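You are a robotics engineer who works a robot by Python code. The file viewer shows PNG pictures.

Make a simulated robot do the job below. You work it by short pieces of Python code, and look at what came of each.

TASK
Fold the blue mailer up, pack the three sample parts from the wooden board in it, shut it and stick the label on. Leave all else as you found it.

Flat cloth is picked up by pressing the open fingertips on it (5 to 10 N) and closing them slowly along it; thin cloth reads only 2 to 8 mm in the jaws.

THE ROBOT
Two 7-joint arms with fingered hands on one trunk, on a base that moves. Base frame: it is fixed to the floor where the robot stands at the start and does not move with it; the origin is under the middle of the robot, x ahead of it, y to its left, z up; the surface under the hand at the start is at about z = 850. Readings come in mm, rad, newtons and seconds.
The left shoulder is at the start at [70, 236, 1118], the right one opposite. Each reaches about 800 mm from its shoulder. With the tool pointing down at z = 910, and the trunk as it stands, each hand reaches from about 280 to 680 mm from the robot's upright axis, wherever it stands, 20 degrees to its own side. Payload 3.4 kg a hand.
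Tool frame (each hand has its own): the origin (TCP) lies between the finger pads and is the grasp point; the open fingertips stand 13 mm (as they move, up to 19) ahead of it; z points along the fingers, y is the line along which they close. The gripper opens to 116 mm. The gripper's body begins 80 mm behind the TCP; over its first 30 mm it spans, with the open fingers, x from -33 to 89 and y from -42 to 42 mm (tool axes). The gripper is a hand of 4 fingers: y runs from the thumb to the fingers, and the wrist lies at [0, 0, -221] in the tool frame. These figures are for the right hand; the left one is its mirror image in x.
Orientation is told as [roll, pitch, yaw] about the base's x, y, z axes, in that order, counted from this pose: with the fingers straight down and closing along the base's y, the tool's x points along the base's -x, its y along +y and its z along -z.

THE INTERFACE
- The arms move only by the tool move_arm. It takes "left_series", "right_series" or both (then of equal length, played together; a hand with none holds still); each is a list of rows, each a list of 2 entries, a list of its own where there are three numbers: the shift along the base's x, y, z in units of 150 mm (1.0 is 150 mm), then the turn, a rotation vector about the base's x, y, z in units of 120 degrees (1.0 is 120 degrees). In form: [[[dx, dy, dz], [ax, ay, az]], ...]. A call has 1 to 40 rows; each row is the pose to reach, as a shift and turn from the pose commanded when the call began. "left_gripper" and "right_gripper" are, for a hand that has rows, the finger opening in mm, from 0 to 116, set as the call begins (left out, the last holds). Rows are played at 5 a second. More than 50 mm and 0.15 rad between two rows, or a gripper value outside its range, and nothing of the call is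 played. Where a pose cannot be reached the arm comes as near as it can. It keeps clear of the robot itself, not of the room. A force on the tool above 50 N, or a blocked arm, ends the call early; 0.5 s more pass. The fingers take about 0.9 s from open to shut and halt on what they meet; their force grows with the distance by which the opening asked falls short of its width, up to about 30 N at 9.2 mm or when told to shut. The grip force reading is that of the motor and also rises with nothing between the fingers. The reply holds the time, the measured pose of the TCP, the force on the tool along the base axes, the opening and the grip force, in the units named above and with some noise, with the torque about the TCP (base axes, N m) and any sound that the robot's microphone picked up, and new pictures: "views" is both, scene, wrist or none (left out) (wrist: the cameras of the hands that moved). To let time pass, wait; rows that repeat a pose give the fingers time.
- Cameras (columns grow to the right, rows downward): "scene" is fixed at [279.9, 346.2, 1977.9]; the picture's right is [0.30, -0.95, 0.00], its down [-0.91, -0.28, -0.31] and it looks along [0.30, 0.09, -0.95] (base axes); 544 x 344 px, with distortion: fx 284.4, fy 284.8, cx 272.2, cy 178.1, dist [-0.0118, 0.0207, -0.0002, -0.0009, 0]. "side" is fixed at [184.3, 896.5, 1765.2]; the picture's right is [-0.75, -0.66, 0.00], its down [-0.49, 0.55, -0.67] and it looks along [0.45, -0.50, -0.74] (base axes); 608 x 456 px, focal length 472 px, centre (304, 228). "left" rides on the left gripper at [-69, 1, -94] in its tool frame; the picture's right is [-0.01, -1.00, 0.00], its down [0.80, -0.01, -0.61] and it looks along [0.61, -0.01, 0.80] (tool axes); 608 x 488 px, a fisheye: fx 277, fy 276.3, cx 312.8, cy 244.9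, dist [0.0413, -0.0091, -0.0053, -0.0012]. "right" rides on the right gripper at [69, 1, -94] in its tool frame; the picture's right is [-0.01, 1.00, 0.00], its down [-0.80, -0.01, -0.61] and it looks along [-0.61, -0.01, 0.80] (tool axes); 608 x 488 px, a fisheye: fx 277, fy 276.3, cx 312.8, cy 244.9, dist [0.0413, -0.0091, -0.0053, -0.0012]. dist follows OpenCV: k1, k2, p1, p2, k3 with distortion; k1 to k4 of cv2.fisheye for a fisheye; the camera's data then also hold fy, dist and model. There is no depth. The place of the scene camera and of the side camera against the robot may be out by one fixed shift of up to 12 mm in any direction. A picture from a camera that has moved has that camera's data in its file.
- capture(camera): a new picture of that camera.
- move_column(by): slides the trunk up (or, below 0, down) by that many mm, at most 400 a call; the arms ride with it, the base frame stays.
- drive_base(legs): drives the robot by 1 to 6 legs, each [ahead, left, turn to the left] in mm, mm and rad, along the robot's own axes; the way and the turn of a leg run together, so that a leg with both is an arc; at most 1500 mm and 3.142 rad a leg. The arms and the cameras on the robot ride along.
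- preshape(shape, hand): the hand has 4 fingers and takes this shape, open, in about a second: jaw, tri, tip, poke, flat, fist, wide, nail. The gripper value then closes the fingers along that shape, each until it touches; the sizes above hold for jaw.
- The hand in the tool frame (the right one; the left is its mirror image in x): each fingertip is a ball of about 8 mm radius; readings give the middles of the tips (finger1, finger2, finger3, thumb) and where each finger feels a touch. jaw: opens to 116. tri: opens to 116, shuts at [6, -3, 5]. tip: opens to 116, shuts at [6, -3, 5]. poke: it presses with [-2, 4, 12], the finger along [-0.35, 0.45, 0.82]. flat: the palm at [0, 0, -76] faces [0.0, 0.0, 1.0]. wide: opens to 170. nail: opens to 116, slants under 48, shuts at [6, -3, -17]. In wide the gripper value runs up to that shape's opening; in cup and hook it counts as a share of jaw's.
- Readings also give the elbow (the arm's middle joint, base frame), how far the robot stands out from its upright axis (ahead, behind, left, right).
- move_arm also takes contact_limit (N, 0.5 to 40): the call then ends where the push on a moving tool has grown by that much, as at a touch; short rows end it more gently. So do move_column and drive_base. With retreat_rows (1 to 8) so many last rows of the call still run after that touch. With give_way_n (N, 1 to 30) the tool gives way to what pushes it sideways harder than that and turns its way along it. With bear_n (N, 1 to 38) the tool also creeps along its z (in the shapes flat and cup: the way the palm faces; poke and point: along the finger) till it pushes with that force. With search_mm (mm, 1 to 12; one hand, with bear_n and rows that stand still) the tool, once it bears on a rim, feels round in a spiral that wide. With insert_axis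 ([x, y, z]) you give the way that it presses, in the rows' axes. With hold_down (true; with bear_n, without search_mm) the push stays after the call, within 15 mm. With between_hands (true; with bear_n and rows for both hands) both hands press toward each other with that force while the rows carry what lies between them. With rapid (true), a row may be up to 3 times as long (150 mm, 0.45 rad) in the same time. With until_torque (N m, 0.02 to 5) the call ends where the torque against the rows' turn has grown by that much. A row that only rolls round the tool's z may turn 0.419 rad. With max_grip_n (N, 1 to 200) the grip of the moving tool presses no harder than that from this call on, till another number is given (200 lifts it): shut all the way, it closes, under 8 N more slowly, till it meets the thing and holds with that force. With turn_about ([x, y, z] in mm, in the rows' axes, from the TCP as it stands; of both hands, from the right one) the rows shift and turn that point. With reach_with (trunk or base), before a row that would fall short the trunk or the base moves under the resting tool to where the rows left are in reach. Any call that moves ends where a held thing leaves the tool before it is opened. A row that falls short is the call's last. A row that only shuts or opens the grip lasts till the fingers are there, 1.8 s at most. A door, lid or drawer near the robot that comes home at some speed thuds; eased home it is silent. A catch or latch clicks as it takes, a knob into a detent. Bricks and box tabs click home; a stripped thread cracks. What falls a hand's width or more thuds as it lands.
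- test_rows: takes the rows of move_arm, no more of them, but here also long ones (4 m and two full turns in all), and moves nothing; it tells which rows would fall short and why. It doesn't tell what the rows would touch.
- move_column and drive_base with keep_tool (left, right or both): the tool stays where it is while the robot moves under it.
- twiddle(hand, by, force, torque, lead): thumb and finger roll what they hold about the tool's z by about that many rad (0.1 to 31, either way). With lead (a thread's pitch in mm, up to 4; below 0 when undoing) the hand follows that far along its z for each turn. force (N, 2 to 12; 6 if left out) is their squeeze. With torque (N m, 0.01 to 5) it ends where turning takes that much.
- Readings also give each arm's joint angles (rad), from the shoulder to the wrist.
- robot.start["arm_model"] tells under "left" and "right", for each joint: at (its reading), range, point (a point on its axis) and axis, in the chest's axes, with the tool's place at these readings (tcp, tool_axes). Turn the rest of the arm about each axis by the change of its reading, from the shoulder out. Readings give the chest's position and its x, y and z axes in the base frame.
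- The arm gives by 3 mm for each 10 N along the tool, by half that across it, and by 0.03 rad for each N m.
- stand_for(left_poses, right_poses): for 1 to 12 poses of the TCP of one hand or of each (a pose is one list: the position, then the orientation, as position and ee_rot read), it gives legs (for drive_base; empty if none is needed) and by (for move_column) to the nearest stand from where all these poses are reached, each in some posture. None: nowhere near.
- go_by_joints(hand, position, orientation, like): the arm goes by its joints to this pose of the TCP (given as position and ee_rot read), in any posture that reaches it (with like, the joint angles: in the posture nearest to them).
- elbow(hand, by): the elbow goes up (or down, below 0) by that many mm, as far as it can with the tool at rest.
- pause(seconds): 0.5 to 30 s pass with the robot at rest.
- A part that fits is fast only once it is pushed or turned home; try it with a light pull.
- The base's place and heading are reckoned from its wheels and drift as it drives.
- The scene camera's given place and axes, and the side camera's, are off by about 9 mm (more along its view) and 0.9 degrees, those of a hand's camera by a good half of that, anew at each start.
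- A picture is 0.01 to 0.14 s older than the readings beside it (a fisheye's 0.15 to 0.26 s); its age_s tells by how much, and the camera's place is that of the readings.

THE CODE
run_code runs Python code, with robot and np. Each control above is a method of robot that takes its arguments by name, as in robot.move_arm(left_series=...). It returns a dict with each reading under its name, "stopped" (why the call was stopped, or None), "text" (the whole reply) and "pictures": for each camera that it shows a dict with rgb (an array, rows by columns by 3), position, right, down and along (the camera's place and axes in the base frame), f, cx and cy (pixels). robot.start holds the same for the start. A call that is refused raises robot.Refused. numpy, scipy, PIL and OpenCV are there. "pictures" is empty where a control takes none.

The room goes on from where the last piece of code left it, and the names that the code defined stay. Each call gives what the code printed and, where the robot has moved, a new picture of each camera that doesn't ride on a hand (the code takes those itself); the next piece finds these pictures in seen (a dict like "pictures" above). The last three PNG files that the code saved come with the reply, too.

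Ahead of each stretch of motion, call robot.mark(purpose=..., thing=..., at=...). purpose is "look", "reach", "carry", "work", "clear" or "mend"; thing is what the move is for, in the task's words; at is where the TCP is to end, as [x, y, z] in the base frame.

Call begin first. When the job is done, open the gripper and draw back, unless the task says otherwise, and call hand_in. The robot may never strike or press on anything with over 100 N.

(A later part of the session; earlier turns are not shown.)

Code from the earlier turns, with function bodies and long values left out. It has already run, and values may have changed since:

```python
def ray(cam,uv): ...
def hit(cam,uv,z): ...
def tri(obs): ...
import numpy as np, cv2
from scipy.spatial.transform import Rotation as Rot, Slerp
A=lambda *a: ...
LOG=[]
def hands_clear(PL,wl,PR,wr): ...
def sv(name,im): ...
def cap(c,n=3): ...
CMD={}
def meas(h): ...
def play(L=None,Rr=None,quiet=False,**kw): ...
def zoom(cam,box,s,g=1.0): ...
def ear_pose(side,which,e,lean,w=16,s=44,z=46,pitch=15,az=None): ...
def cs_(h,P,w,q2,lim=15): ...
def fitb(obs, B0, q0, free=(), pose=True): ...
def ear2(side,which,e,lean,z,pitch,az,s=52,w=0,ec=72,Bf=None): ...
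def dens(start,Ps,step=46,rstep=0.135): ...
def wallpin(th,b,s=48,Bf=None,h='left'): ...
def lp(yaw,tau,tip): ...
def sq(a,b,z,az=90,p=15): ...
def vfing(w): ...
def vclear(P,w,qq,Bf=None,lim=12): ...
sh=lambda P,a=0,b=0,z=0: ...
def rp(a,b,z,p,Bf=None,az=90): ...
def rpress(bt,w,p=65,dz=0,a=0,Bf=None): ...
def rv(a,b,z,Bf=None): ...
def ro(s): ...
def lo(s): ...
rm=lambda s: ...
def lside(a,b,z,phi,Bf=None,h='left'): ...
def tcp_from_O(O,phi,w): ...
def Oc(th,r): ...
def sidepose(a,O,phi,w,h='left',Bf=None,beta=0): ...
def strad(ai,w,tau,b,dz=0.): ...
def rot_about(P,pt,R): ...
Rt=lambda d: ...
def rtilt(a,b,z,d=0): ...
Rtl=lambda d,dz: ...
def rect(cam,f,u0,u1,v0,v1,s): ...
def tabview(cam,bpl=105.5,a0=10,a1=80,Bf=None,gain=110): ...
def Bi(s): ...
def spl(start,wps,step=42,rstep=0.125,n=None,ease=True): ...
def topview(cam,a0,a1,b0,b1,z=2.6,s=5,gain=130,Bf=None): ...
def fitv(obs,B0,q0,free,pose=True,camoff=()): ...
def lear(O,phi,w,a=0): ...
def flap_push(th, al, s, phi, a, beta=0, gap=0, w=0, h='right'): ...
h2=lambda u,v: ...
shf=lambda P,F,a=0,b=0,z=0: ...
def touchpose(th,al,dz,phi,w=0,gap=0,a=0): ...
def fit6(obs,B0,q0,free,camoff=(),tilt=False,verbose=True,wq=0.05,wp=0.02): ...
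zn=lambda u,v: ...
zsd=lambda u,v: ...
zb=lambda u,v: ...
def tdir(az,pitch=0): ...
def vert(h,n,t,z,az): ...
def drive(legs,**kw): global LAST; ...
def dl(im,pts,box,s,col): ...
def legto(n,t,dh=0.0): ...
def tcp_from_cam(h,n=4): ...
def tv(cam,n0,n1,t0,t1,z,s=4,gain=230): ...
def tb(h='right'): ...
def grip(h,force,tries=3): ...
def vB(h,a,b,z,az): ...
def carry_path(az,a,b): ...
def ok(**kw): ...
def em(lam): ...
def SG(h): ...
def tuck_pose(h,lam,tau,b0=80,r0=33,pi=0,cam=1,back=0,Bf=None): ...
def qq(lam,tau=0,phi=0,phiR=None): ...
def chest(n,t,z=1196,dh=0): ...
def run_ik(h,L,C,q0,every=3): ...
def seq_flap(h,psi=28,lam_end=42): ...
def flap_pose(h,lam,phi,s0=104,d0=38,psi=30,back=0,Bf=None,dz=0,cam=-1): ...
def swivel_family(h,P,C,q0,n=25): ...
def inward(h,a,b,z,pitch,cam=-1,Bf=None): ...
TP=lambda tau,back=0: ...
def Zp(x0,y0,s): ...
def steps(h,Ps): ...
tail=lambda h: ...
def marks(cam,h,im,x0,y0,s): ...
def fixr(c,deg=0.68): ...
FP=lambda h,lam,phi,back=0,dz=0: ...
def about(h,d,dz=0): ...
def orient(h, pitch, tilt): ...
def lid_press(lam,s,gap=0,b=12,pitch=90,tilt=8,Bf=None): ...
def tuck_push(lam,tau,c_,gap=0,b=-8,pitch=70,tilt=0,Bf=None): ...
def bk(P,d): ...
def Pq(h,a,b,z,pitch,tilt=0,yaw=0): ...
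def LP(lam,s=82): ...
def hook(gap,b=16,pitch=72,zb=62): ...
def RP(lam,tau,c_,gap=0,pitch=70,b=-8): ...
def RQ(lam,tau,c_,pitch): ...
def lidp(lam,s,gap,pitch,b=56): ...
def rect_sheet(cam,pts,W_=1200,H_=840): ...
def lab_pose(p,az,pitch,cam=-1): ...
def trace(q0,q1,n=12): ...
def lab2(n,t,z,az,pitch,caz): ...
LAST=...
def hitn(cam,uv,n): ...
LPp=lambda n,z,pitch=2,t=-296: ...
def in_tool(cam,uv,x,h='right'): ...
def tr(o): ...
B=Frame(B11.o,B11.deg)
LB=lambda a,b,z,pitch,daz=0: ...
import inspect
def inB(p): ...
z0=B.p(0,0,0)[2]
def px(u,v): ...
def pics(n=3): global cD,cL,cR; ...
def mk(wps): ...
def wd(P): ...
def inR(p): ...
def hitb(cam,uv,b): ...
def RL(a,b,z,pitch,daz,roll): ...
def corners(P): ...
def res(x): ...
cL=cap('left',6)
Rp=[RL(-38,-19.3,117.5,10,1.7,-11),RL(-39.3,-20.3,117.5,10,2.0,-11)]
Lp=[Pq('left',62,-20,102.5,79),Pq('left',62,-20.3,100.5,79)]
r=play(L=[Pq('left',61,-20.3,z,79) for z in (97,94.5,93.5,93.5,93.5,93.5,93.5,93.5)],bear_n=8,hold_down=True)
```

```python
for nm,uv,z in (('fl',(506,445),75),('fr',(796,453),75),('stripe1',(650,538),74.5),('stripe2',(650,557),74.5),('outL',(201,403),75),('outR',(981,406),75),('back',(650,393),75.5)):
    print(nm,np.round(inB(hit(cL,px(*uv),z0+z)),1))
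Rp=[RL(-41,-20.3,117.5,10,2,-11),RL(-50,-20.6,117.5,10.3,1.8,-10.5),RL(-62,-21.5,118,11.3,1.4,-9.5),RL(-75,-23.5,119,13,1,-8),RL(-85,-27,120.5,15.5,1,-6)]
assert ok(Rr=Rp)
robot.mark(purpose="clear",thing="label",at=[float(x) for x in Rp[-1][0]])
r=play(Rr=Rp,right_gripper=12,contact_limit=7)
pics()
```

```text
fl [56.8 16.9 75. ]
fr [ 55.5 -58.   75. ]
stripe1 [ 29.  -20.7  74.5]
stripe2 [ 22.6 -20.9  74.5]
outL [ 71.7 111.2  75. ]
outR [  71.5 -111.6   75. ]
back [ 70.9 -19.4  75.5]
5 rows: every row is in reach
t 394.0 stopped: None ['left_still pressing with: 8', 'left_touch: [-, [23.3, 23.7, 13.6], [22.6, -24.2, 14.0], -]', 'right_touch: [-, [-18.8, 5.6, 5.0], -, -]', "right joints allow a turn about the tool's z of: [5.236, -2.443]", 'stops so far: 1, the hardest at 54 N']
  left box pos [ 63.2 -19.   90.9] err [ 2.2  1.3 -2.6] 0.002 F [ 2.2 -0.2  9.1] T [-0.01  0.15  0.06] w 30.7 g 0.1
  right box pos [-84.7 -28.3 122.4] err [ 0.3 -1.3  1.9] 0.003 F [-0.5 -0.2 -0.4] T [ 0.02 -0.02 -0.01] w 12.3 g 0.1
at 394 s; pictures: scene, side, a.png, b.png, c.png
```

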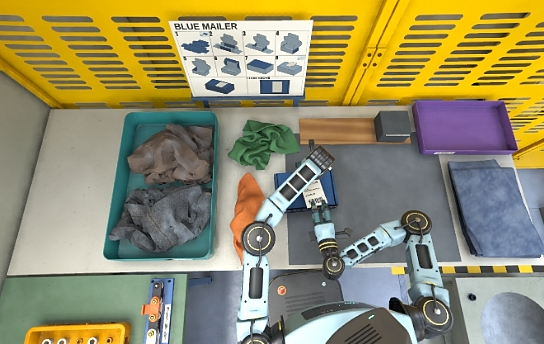

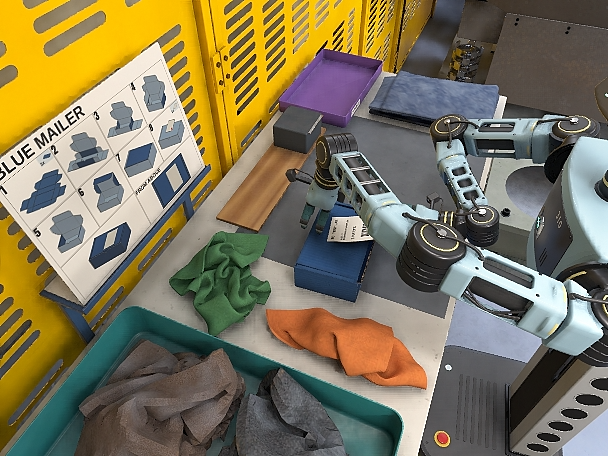

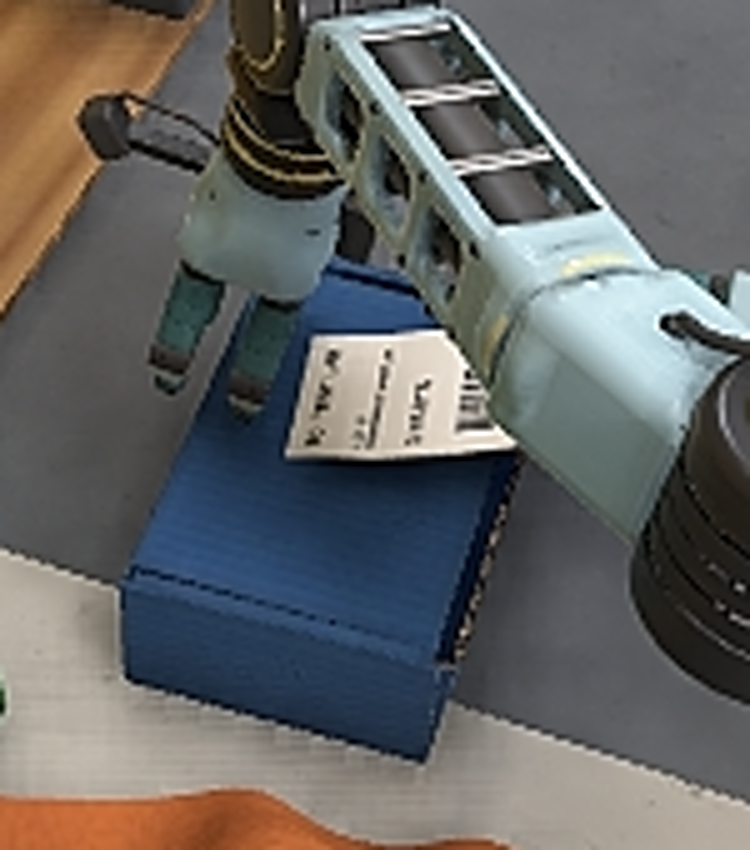

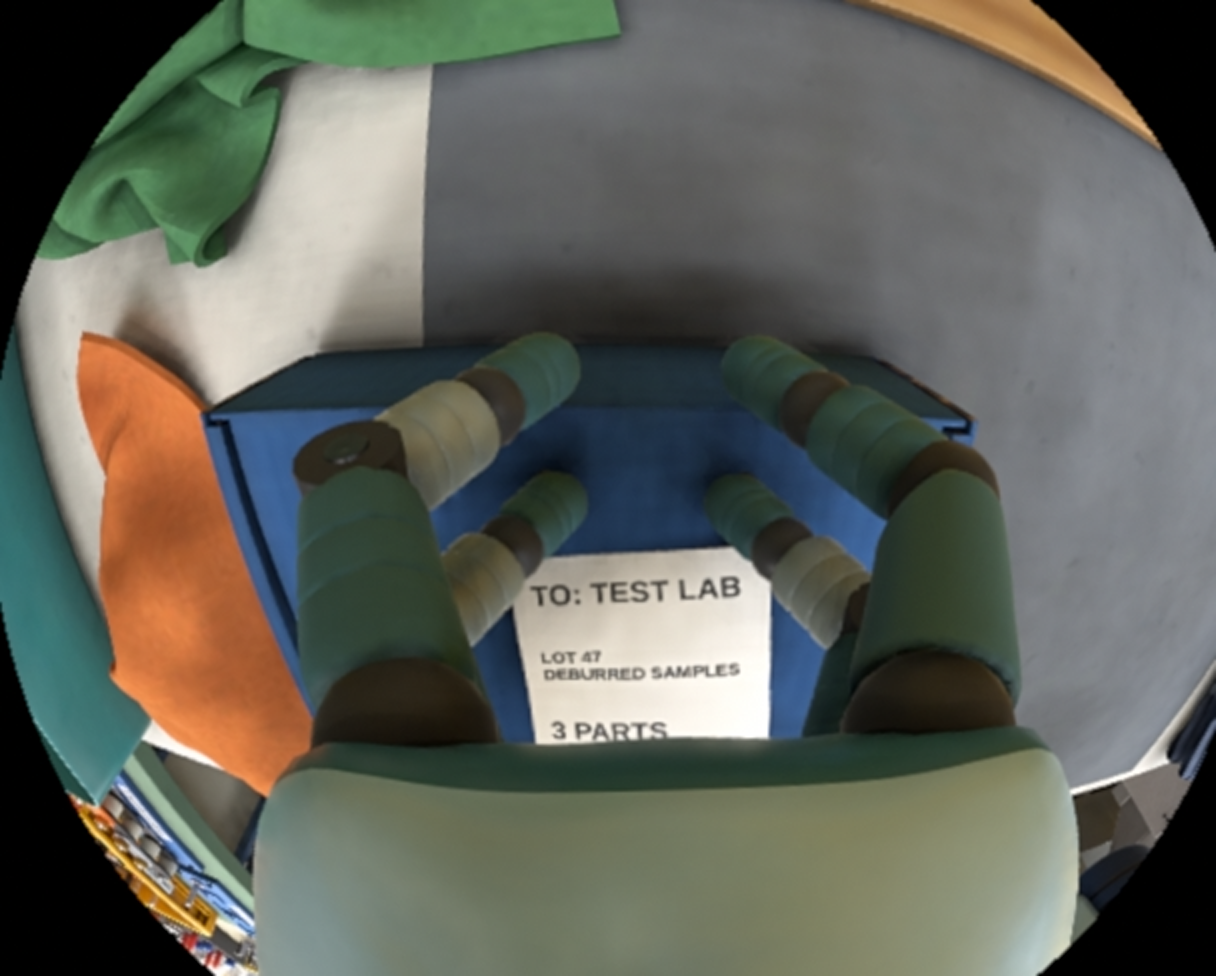

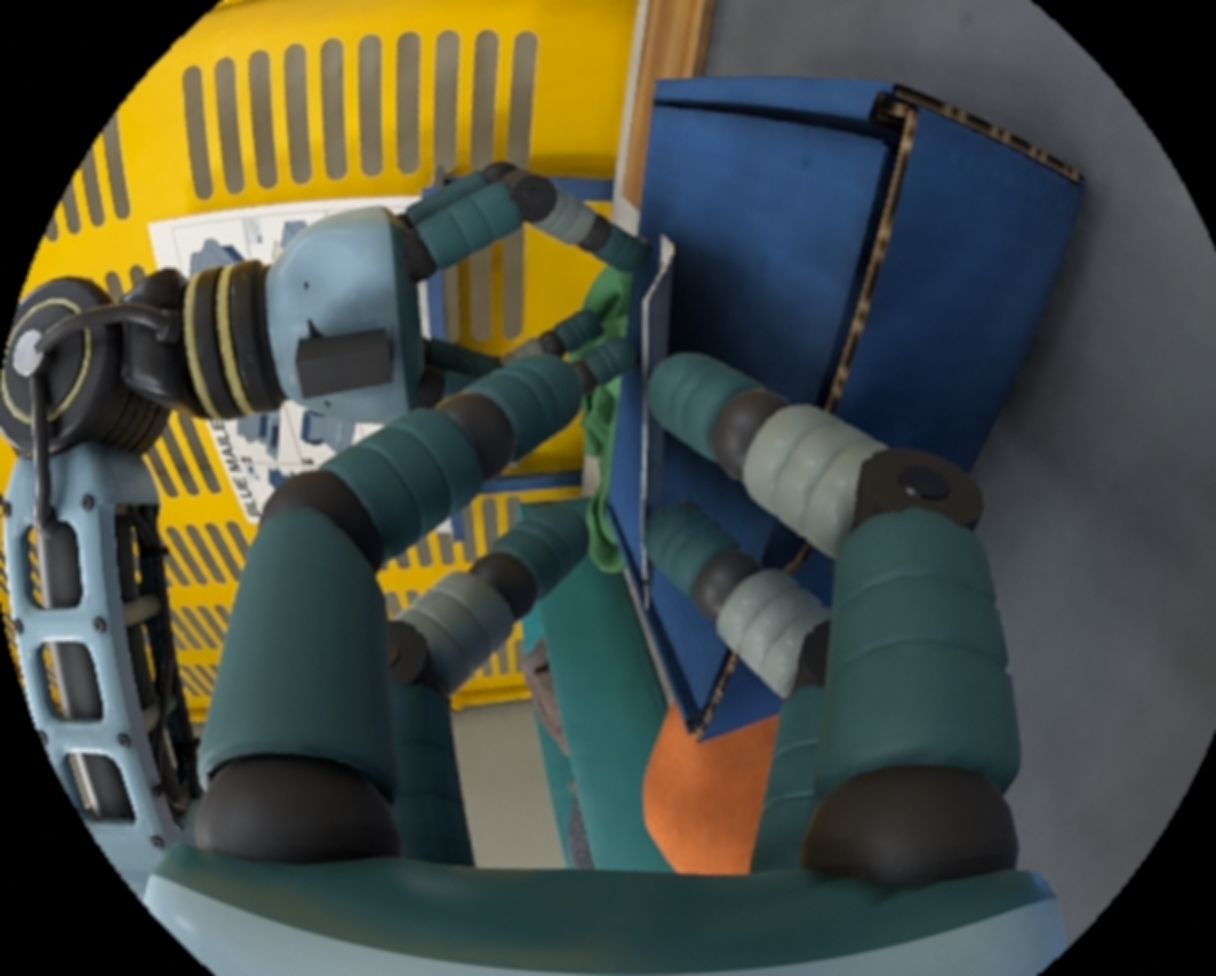

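```python
cR=cap('right',8); cD=cap('side',8); cL=cap('left',6); cRf=fixr(cR)
sv('a.png',zoom(cR,(280,100,400,330),5,0.6))
sv('b.png',zoom(cD,(310,195,390,255),12,0.9))
sv('c.png',zoom(cL,(90,170,500,380),3,0.7))
print(LAST['right_fingertips'])
print(type(LOG),len(LOG)); 
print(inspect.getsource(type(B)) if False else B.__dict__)
for l in LOG[-14:]:
    s=str(l); print(s[:420].replace('\n',' | ')); print()
```

```text
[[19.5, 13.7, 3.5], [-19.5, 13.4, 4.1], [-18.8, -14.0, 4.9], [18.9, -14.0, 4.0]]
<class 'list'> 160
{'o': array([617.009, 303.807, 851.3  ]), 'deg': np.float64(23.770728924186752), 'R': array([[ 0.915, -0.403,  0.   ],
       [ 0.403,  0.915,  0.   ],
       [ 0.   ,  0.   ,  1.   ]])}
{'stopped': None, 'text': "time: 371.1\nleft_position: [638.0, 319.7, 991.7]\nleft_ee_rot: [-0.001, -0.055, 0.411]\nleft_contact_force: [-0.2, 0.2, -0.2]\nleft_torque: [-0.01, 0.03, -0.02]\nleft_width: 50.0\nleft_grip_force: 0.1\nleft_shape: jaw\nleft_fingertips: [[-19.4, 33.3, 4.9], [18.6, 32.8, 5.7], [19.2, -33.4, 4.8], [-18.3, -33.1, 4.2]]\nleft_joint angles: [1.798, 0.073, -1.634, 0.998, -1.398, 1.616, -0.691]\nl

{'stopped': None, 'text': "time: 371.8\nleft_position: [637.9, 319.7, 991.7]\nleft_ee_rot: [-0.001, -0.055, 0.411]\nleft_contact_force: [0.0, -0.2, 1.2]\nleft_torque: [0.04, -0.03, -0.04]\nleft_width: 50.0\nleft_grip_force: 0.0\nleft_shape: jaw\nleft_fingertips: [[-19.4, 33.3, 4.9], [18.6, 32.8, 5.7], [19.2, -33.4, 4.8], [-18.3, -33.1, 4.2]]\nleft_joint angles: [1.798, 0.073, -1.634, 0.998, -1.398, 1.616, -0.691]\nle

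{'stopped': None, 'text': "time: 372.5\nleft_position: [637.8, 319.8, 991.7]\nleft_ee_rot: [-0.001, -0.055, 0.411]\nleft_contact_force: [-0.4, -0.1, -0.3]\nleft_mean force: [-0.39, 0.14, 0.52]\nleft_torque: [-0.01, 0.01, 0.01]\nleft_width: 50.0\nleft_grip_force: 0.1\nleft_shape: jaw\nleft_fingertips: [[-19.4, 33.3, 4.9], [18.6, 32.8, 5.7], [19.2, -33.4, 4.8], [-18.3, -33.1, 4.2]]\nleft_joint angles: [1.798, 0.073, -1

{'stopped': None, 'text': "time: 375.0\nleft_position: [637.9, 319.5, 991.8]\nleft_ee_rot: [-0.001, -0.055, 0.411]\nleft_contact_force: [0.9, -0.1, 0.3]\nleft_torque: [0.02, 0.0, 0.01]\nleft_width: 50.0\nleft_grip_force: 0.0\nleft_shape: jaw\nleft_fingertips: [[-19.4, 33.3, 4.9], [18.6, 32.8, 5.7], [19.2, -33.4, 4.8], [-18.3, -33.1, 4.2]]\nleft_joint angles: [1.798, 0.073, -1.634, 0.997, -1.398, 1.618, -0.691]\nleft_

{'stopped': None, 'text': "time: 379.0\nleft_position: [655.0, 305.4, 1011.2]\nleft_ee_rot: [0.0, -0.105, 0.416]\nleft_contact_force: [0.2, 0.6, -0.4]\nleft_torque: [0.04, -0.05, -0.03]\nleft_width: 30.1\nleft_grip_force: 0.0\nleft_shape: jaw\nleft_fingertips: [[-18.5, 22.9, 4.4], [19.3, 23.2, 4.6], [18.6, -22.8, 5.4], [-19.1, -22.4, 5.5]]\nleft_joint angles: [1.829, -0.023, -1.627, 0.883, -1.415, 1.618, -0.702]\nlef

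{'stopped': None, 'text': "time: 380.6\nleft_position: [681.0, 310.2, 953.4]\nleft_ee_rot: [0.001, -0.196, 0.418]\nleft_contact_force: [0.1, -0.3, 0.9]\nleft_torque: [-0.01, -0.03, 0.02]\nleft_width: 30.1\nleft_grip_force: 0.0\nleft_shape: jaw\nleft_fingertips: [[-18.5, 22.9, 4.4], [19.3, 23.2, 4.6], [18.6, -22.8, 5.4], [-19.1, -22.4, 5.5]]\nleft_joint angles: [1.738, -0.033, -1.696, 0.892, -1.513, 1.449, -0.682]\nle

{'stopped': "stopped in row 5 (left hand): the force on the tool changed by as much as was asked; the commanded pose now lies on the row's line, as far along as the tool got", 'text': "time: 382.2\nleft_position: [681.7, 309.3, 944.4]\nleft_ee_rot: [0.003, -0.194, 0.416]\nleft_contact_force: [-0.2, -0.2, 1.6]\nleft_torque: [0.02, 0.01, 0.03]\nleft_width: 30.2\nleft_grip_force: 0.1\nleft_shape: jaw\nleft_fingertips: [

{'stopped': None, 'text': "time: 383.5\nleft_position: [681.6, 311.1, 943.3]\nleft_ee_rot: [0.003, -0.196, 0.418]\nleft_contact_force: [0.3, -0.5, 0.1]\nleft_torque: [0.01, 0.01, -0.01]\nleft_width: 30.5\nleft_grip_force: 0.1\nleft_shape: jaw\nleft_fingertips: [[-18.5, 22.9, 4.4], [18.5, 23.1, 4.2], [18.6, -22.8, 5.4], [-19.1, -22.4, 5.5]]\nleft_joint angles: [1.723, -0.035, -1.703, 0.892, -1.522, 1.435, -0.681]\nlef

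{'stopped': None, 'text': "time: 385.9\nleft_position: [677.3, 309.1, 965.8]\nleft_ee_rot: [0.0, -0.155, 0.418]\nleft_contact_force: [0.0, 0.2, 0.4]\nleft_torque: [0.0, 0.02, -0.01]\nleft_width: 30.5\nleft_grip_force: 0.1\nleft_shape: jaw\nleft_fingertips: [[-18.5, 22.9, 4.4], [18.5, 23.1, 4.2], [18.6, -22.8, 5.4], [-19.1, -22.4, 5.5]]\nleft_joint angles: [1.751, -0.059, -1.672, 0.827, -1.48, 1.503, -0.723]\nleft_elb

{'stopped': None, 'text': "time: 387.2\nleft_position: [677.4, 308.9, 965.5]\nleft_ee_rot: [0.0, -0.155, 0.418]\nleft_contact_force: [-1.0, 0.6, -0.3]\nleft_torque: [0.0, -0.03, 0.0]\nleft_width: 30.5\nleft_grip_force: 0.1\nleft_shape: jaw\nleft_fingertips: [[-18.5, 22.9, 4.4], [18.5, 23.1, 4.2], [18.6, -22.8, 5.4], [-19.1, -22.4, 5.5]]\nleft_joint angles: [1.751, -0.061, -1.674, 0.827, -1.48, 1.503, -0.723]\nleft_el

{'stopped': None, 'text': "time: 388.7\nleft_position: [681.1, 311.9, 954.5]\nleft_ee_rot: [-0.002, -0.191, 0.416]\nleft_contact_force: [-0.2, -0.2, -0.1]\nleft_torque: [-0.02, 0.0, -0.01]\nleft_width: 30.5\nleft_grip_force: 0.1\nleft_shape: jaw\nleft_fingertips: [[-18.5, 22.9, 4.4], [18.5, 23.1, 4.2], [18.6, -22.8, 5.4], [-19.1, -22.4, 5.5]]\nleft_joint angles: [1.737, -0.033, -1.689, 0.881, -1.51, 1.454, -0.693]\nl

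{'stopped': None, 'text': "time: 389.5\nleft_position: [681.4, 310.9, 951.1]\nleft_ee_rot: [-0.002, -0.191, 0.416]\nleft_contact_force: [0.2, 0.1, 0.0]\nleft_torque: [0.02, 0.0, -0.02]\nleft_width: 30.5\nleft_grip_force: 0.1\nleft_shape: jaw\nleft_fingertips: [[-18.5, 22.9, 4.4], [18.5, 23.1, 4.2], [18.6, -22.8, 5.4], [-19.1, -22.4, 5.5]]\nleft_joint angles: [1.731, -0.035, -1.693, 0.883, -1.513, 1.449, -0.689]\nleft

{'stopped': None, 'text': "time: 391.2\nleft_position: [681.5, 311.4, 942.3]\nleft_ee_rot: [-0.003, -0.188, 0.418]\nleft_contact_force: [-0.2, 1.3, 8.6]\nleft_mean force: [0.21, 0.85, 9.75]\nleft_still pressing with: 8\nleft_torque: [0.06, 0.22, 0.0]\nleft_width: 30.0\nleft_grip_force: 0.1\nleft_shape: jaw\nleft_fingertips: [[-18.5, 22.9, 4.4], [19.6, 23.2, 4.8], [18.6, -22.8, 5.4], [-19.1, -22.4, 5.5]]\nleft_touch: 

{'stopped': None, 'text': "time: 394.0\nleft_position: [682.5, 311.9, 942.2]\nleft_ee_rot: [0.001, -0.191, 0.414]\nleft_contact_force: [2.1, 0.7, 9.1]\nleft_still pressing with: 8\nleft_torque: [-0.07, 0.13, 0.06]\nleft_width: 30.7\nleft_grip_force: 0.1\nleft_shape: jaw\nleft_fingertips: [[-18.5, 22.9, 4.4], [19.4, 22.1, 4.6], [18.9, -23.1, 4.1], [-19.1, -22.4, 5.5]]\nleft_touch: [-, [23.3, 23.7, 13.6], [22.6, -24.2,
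at 394 s; pictures: a.png, b.png, c.png
```

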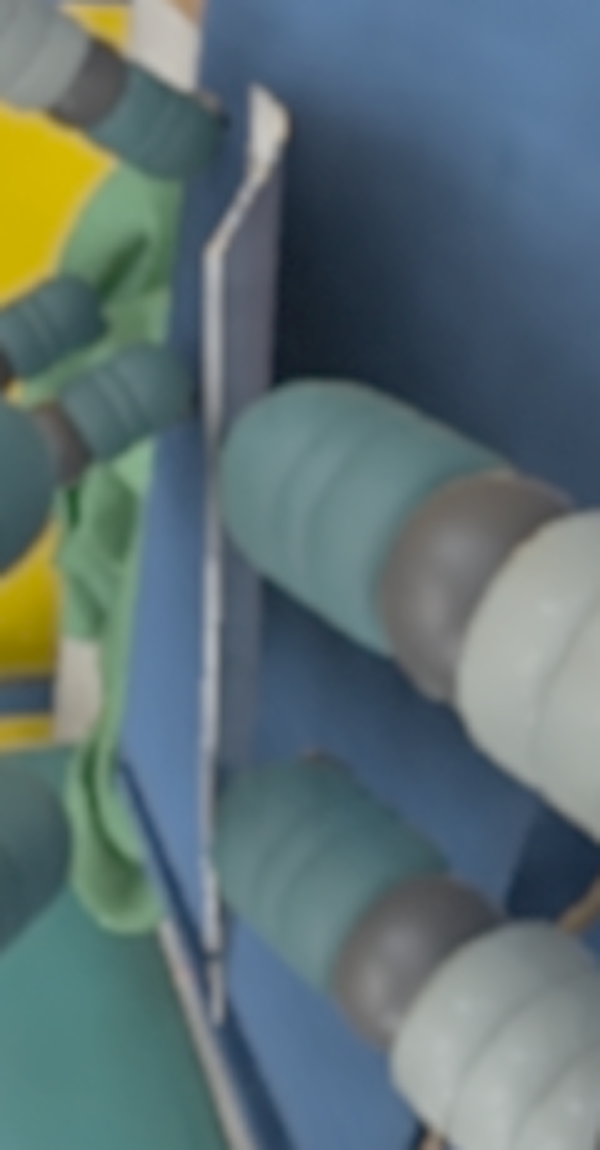

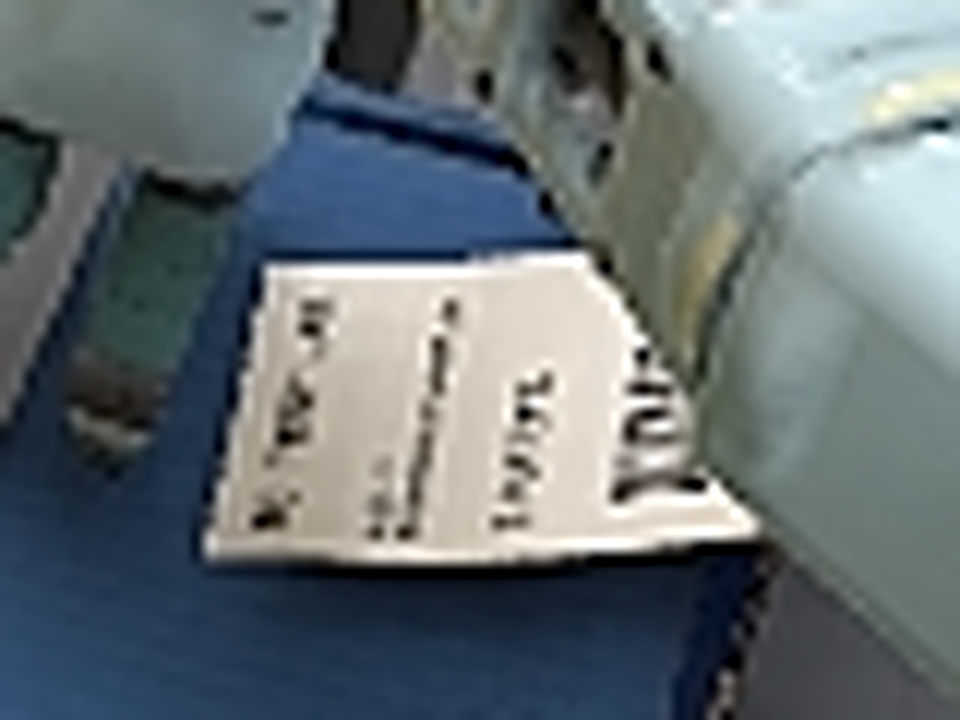

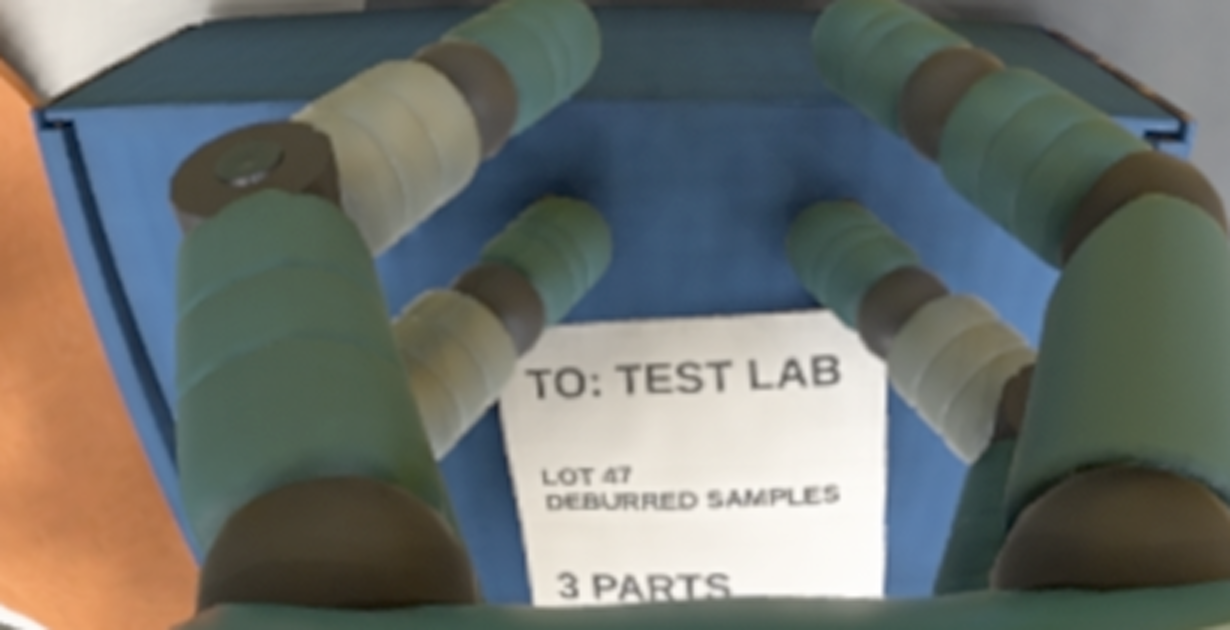

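```python
Zr=Zp(280,100,5); Zd=Zp(310,195,12); Zl=Zp(90,170,3)
for nm,uv,z in (('outL',(35,108),75),('outR',(1197,121),75),('back',(700,101),75.5),('e1',(555,324),75),('e2',(830,309),75),('sL',(503,410),77),('sR',(887,370),80)):
    print(nm,np.round(inB(hit(cL,Zl(*uv),z0+z)),1))
for nm,ob in (('fr',[(cRf,Zr(252,85)),(cD,Zd(265,262))]),('nl',[(cRf,Zr(218,1022)),(cD,Zd(765,540))]),('fl',[(cL,Zl(490,329)),(cD,Zd(203,558))]),('fr2',[(cL,Zl(888,307)),(cD,Zd(265,262))]),('fr3',[(cL,Zl(888,307)),(cRf,Zr(252,85))])):
    p,e=tri(ob); print(nm,np.round(inB(p),1),np.round(CMD['right'][1].T@(p-CMD['right'][0]),1),np.round(e,1))
# near right corner on tool x
PR=CMD['right']
def hitx(cam,uv,x):
    w=PR[1].T@ray(cam,uv); c=PR[1].T@(cam['position']-PR[0]); t=(x-c[0])/w[0]; return c+t*w
for uv in ((252,85),(288,122),(265,165),(210,252)): print(uv,np.round(hitx(cRf,Zr(*uv),38),1))
print(np.round(hitx(cRf,Zr(218,1022),-38),1))
```

```text
outL [ 69.8 109.7  75. ]
outR [  67.8 -111.3   75. ]
back [ 68.  -19.2  75.5]
e1 [24.2  6.7 75. ]
e2 [ 27.9 -44.3  75. ]
sL [ 4.5 18.2 77. ]
sR [ 17.3 -55.7  80. ]
fr [ 27.2 -53.8  79. ] [ 27.6  13.1 118.7] [2.8 2.8]
nl [-86.9  11.6 108.9] [-39.6   7.4   1.9] [0.7 0.7]
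fl [20.5 19.  73.5] [-45.6  12.1 115. ] [1.3 1.3]
fr2 [ 29.4 -55.6  78.8] [ 29.4  12.9 120.9] [1.7 1.7]
fr3 [ 29.  -53.2  76.5] [ 26.7  14.9 121.1] [1.8 1.8]
(252, 85) [38.  11.7 58. ]
(288, 122) [38.  14.2 40.9]
(265, 165) [38.  11.1 25.1]
(210, 252) [38.   6.1  2. ]
[-38.    7.7  -0.2]
at 394 s; pictures: none, as the robot has not moved
```

```python
u=A(-np.sin(np.radians(3.7)),np.sin(np.radians(11.5)),1.0); u[2]=np.sqrt(1-u[0]**2-u[1]**2)
v=A(-1,0,-np.tan(np.radians(3.7))); v-=u*(v@u); v/=np.linalg.norm(v)   # hinge axis, toward the label's left
nrm=np.cross(u,v); Rpl=np.c_[u,v,nrm]; h2=A(-1,6.8,1)+38.7*u
def plate_pose(a,b,z,slope,yaw=0,roll=0):
    Rw=B.R@Rot.from_euler('ZXY',[yaw,roll,slope],degrees=True).as_matrix()
    Rt=Rw@Rpl.T; return (B.p(a,b,z)-Rt@h2,Rt)
Pc=CMD['right']; print('now hinge2',np.round(inB(Pc[0]+Pc[1]@h2),1), np.round(Rot.from_matrix(B.R.T@Pc[1]@Rpl).as_euler('ZXY',degrees=True),1))
def lowest(P,w):
    out=[]
    for x in (-19,19):
        for (y,z,r_) in ((8+w/2,5,8),(22+w/2.6,-12,8),(34+w/4,-30,9.5)):
            q_=inB(P[0]+P[1]@A(x,y,z)); out.append((round(q_[0]),round(q_[2]-r_)))
    return out
for sl in (42,47,52):
    P=plate_pose(-23.8,-19.5,73.5,sl,-0.5); print(sl,np.round(inB(P[0]),1),lowest(P,12),lowest(P,36)[:3],[round(float(hands_clear(Pq('left',a_,-19.5,89,90),40,P,w_))) for a_ in (8,14) for w_ in (12,36)])
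```

```text
now hinge2 [-51.6 -24.5  95.9] [ 6.3 -4.7 27.4]
42 [-50.  -20.2 105.8] [(-52, 83), (-73, 80), (-93, 79), (-54, 84), (-75, 82), (-96, 80)] [(-58, 72), (-77, 72), (-96, 74)] [14, 13, 19, 17]
47 [-47.1 -20.2 108. ] [(-50, 85), (-71, 85), (-92, 85), (-52, 86), (-73, 86), (-94, 86)] [(-57, 75), (-76, 77), (-95, 80)] [11, 10, 16, 14]
52 [-44.  -20.3 109.9] [(-48, 87), (-69, 89), (-90, 91), (-50, 89), (-72, 90), (-92, 92)] [(-56, 78), (-75, 82), (-94, 86)] [8, 4, 13, 10]
at 394 s; pictures: none, as the robot has not moved
```

```python
Rp=[plate_pose(*x) for x in ((-50.8,-24.4,95.9,28,6.1,-4.5),(-47.5,-23.8,95,30.5,5.3,-4),(-42,-22.8,93,34.5,4,-3),(-35.5,-21.6,90,39,2.4,-2),(-29.5,-20.5,86.5,43,0.9,-1),(-25,-19.8,83.5,46,-0.2,-0.3),(-23.3,-19.5,82,47,-0.5,0))]
Lp=[Pq('left',*x) for x in ((61,-19.8,99,79.5),(56,-19.7,109,80.7),(46,-19.6,115,82.5),(35,-19.5,116,84.5),(25,-19.5,115,86.3),(18,-19.5,113,87.6),(15,-19.5,111,88.2))]
print([round(float(hands_clear(a,40,b,12))) for a,b in zip(Lp,Rp)])
assert ok(L=Lp,Rr=Rp)
robot.mark(purpose="mend",thing="label",at=[float(x) for x in Rp[-1][0]])
r=play(L=Lp,Rr=Rp,left_gripper=36)
pics()
```

```text
[80, 78, 68, 51, 32, 19, 14]
7 rows: every row is in reach
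t 396.1 stopped: None ['right_touch: [-, [-17.7, 6.9, 8.3], -, -]', "left joints allow a turn about the tool's z of: [2.269, -3.665]", "right joints allow a turn about the tool's z of: [3.142, -2.269]", 'stops so far: 1, the hardest at 54 N']
  left box pos [ 17.9 -18.1 105.4] err [ 2.9  1.4 -5.6] 0.004 F [1.4 0.4 0.3] T [ 0.03 -0.    0.01] w 36.0 g 0.1
  right box pos [-47.8 -22.2 115.9] err [-1.2 -2.  -0.6] 0.008 F [ 0.5 -1.4  0.1] T [-0.02  0.01  0.  ] w 12.1 g 0.1
at 396 s; pictures: scene, side, a.png, b.png, c.png
```

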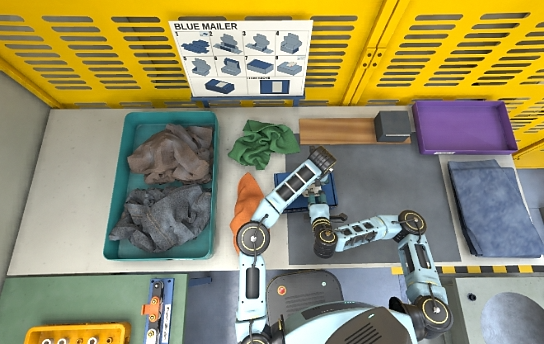

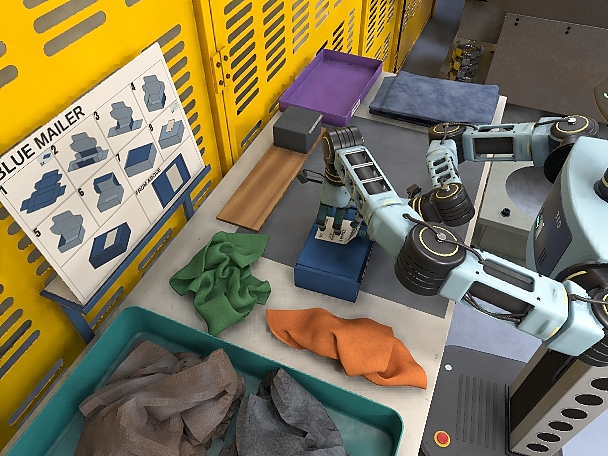

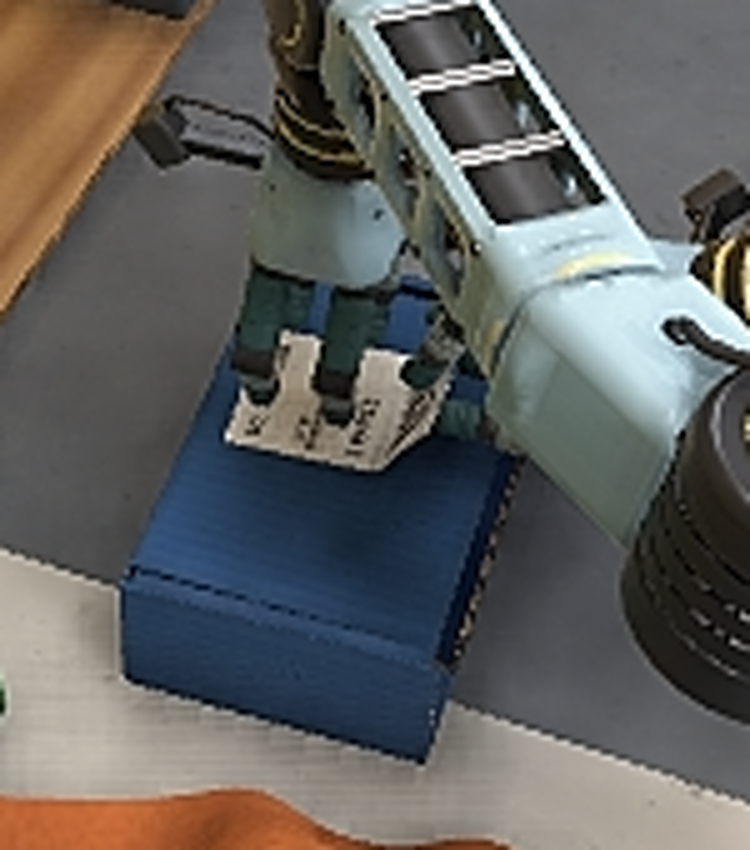

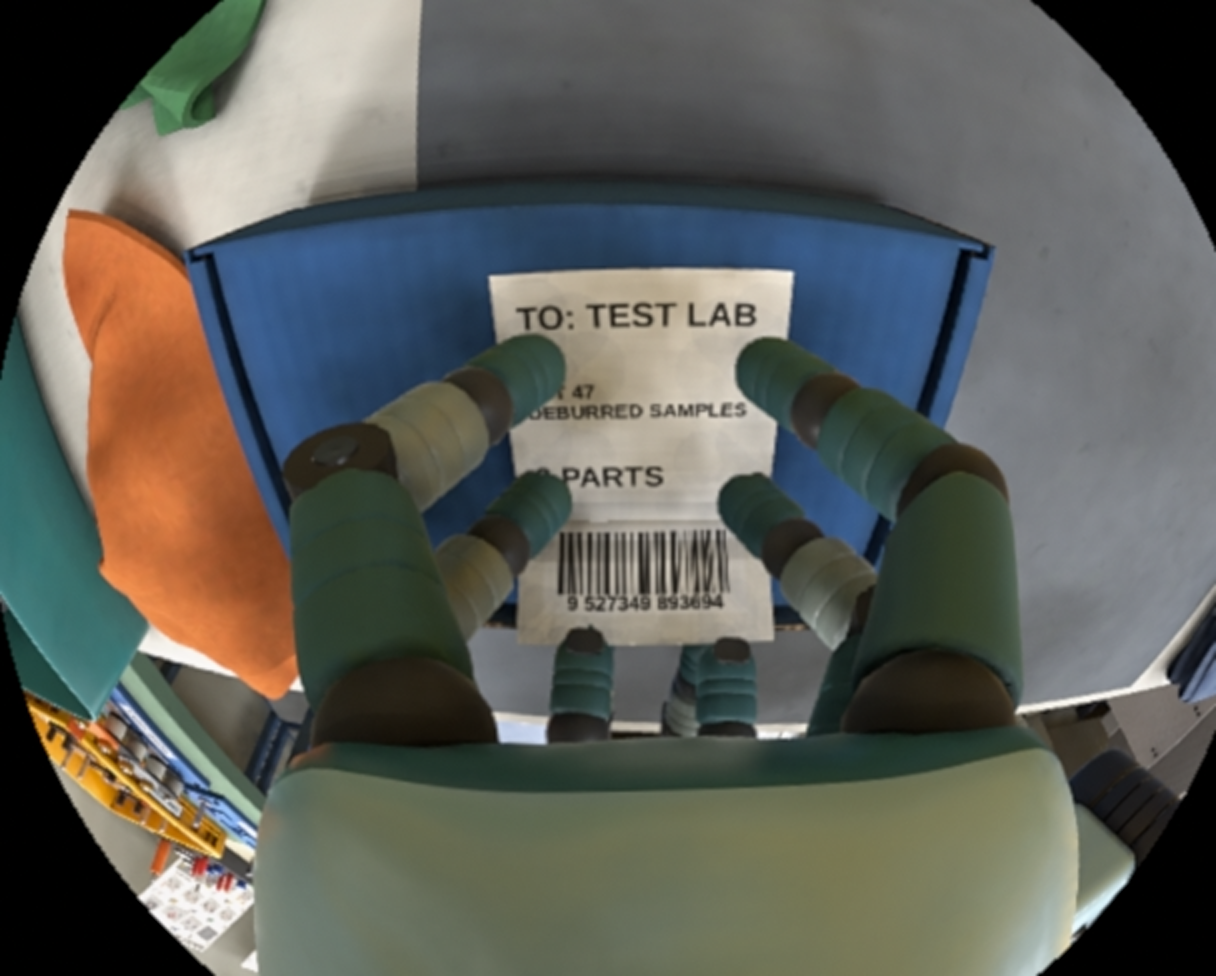

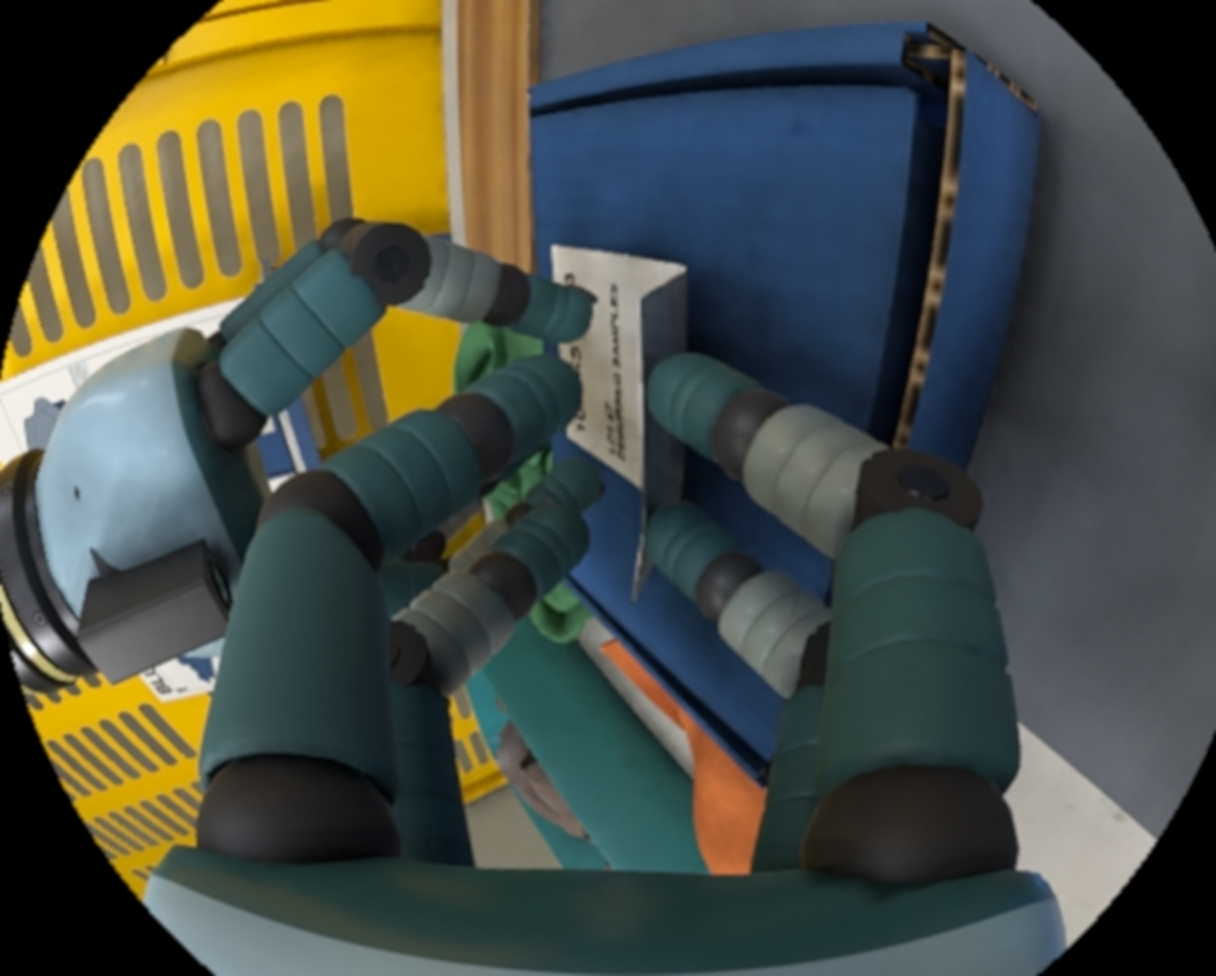

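```python
cL=cap('left',6); cR=cap('right',6); cRf=fixr(cR)
for nm,uv,z in (('fl',(489,276),75),('fr',(794,271),75),('outL',(186,250),75),('outR',(997,247),75),('lidL',(214,255),75),('lidR',(961,252),75),('back',(640,204),75.5),('h2L',(520,523),81),('h2R',(770,520),81)):
    print(nm,np.round(inB(hit(cL,px(*uv),z0+z)),1))
for nm,ob in (('fr',[(cRf,px(552,245)),(cL,px(794,271))]),('nl',[(cRf,px(635,600)),(cL,px(517,644))]),('nr',[(cRf,px(642,298)),(cL,px(774,640))])):
    p,e=tri(ob); print(nm,np.round(inB(p),1),np.round(e,1))
print(np.round(hitb(cRf,px(687,265),-56),1))
print(np.round(inB(CMD['left'][0]),1),np.round(inB(meas('left')[0]),1))
```

```text
fl [49.1 19.8 75. ]
fr [ 51.7 -54.5  75. ]
outL [ 67.1 110.   75. ]
outR [  65.6 -111.2   75. ]
lidL [63.8 99.7 75. ]
lidR [  62.3 -100.    75. ]
back [ 66.2 -16.5  75.5]
h2L [-23.5  17.6  81. ]
h2R [-21.5 -57.7  81. ]
fr [ 50.7 -53.3  72.5] [1.9 1.9]
nl [-47.2  17.4 108.2] [0. 0.]
nr [-47.5 -57.6 106.5] [1.1 1.1]
[-26.6 -56.   77.3]
[ 15.  -19.5 111. ] [ 17.9 -18.1 105.4]
at 396 s; pictures: none, as the robot has not moved
```

```python
CMD['left']=(meas('left')[0],CMD['left'][1])
Rp=[plate_pose(*x) for x in ((-22.6,-19.4,80.5,47,-1.4,0),(-21.8,-19.3,77.3,47,-2.3,0),(-21.6,-19.3,75,47,-2.5,0))]
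Lp=[Pq('left',*x) for x in ((17,-18.8,103,88.2),(15.5,-19.5,98.5,88.2),(15,-19.7,95,88.2))]
print([round(float(hands_clear(a,36,b,12))) for a,b in zip(Lp,Rp)])
robot.mark(purpose="work",thing="label",at=[float(x) for x in Pq('left',15,-19.7,87,88.2)[0]])
r=play(L=Lp,Rr=Rp)
r=play(L=[Pq('left',15,-19.7,z,88.2) for z in (92,90,89.5,89.5,89.5,89.5,89.5,89.5)],bear_n=12,hold_down=True)
pics()
```

```text
[15, 12, 12]
t 398.0 stopped: None ["left joints allow a turn about the tool's z of: [2.269, -3.665]", "right joints allow a turn about the tool's z of: [3.142, -2.269]", 'stops so far: 1, the hardest at 54 N']
  left box pos [ 11.7 -20.3  97.7] err [-3.3 -0.6  2.7] 0.004 F [-0.   0.2  0. ] T [0.02 0.01 0.03] w 36.0 g 0.0
  right box pos [-44.8 -17.9 109.4] err [ 0.1  1.4 -0.1] 0.006 F [-0.  -0.1 -0.5] T [-0.06 -0.01  0.02] w 12.4 g 0.0
t 400.0 stopped: None ['left_mean force: [0.44, 0.88, 13.86]', 'left_still pressing with: 12', 'left_touch: [[-17.8, 28.2, 13.6], [20.1, 28.5, 14.0], [20.3, -28.4, 13.8], -]', 'right_mean force: [-0.01, -0.01, -0.09]', "left joints allow a turn about the tool's z of: [2.269, -3.665]", 'stops so far: 1, the hardest at 54 N']
  left box pos [ 12.6 -21.3  87.6] err [-2.4 -1.6 -1.9] 0.006 F [ 0.2  1.1 12.9] T [ 0.3   0.11 -0.04] w 35.6 g 0.0
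  right box pos [-45.1 -18.7 109.4] err [-0.2  0.5 -0.1] 0.006 F [ 0.3 -0.   0.8] T [-0.   -0.01  0.  ] w 12.4 g 0.1
at 400 s; pictures: scene, side, a.png, b.png, c.png
```

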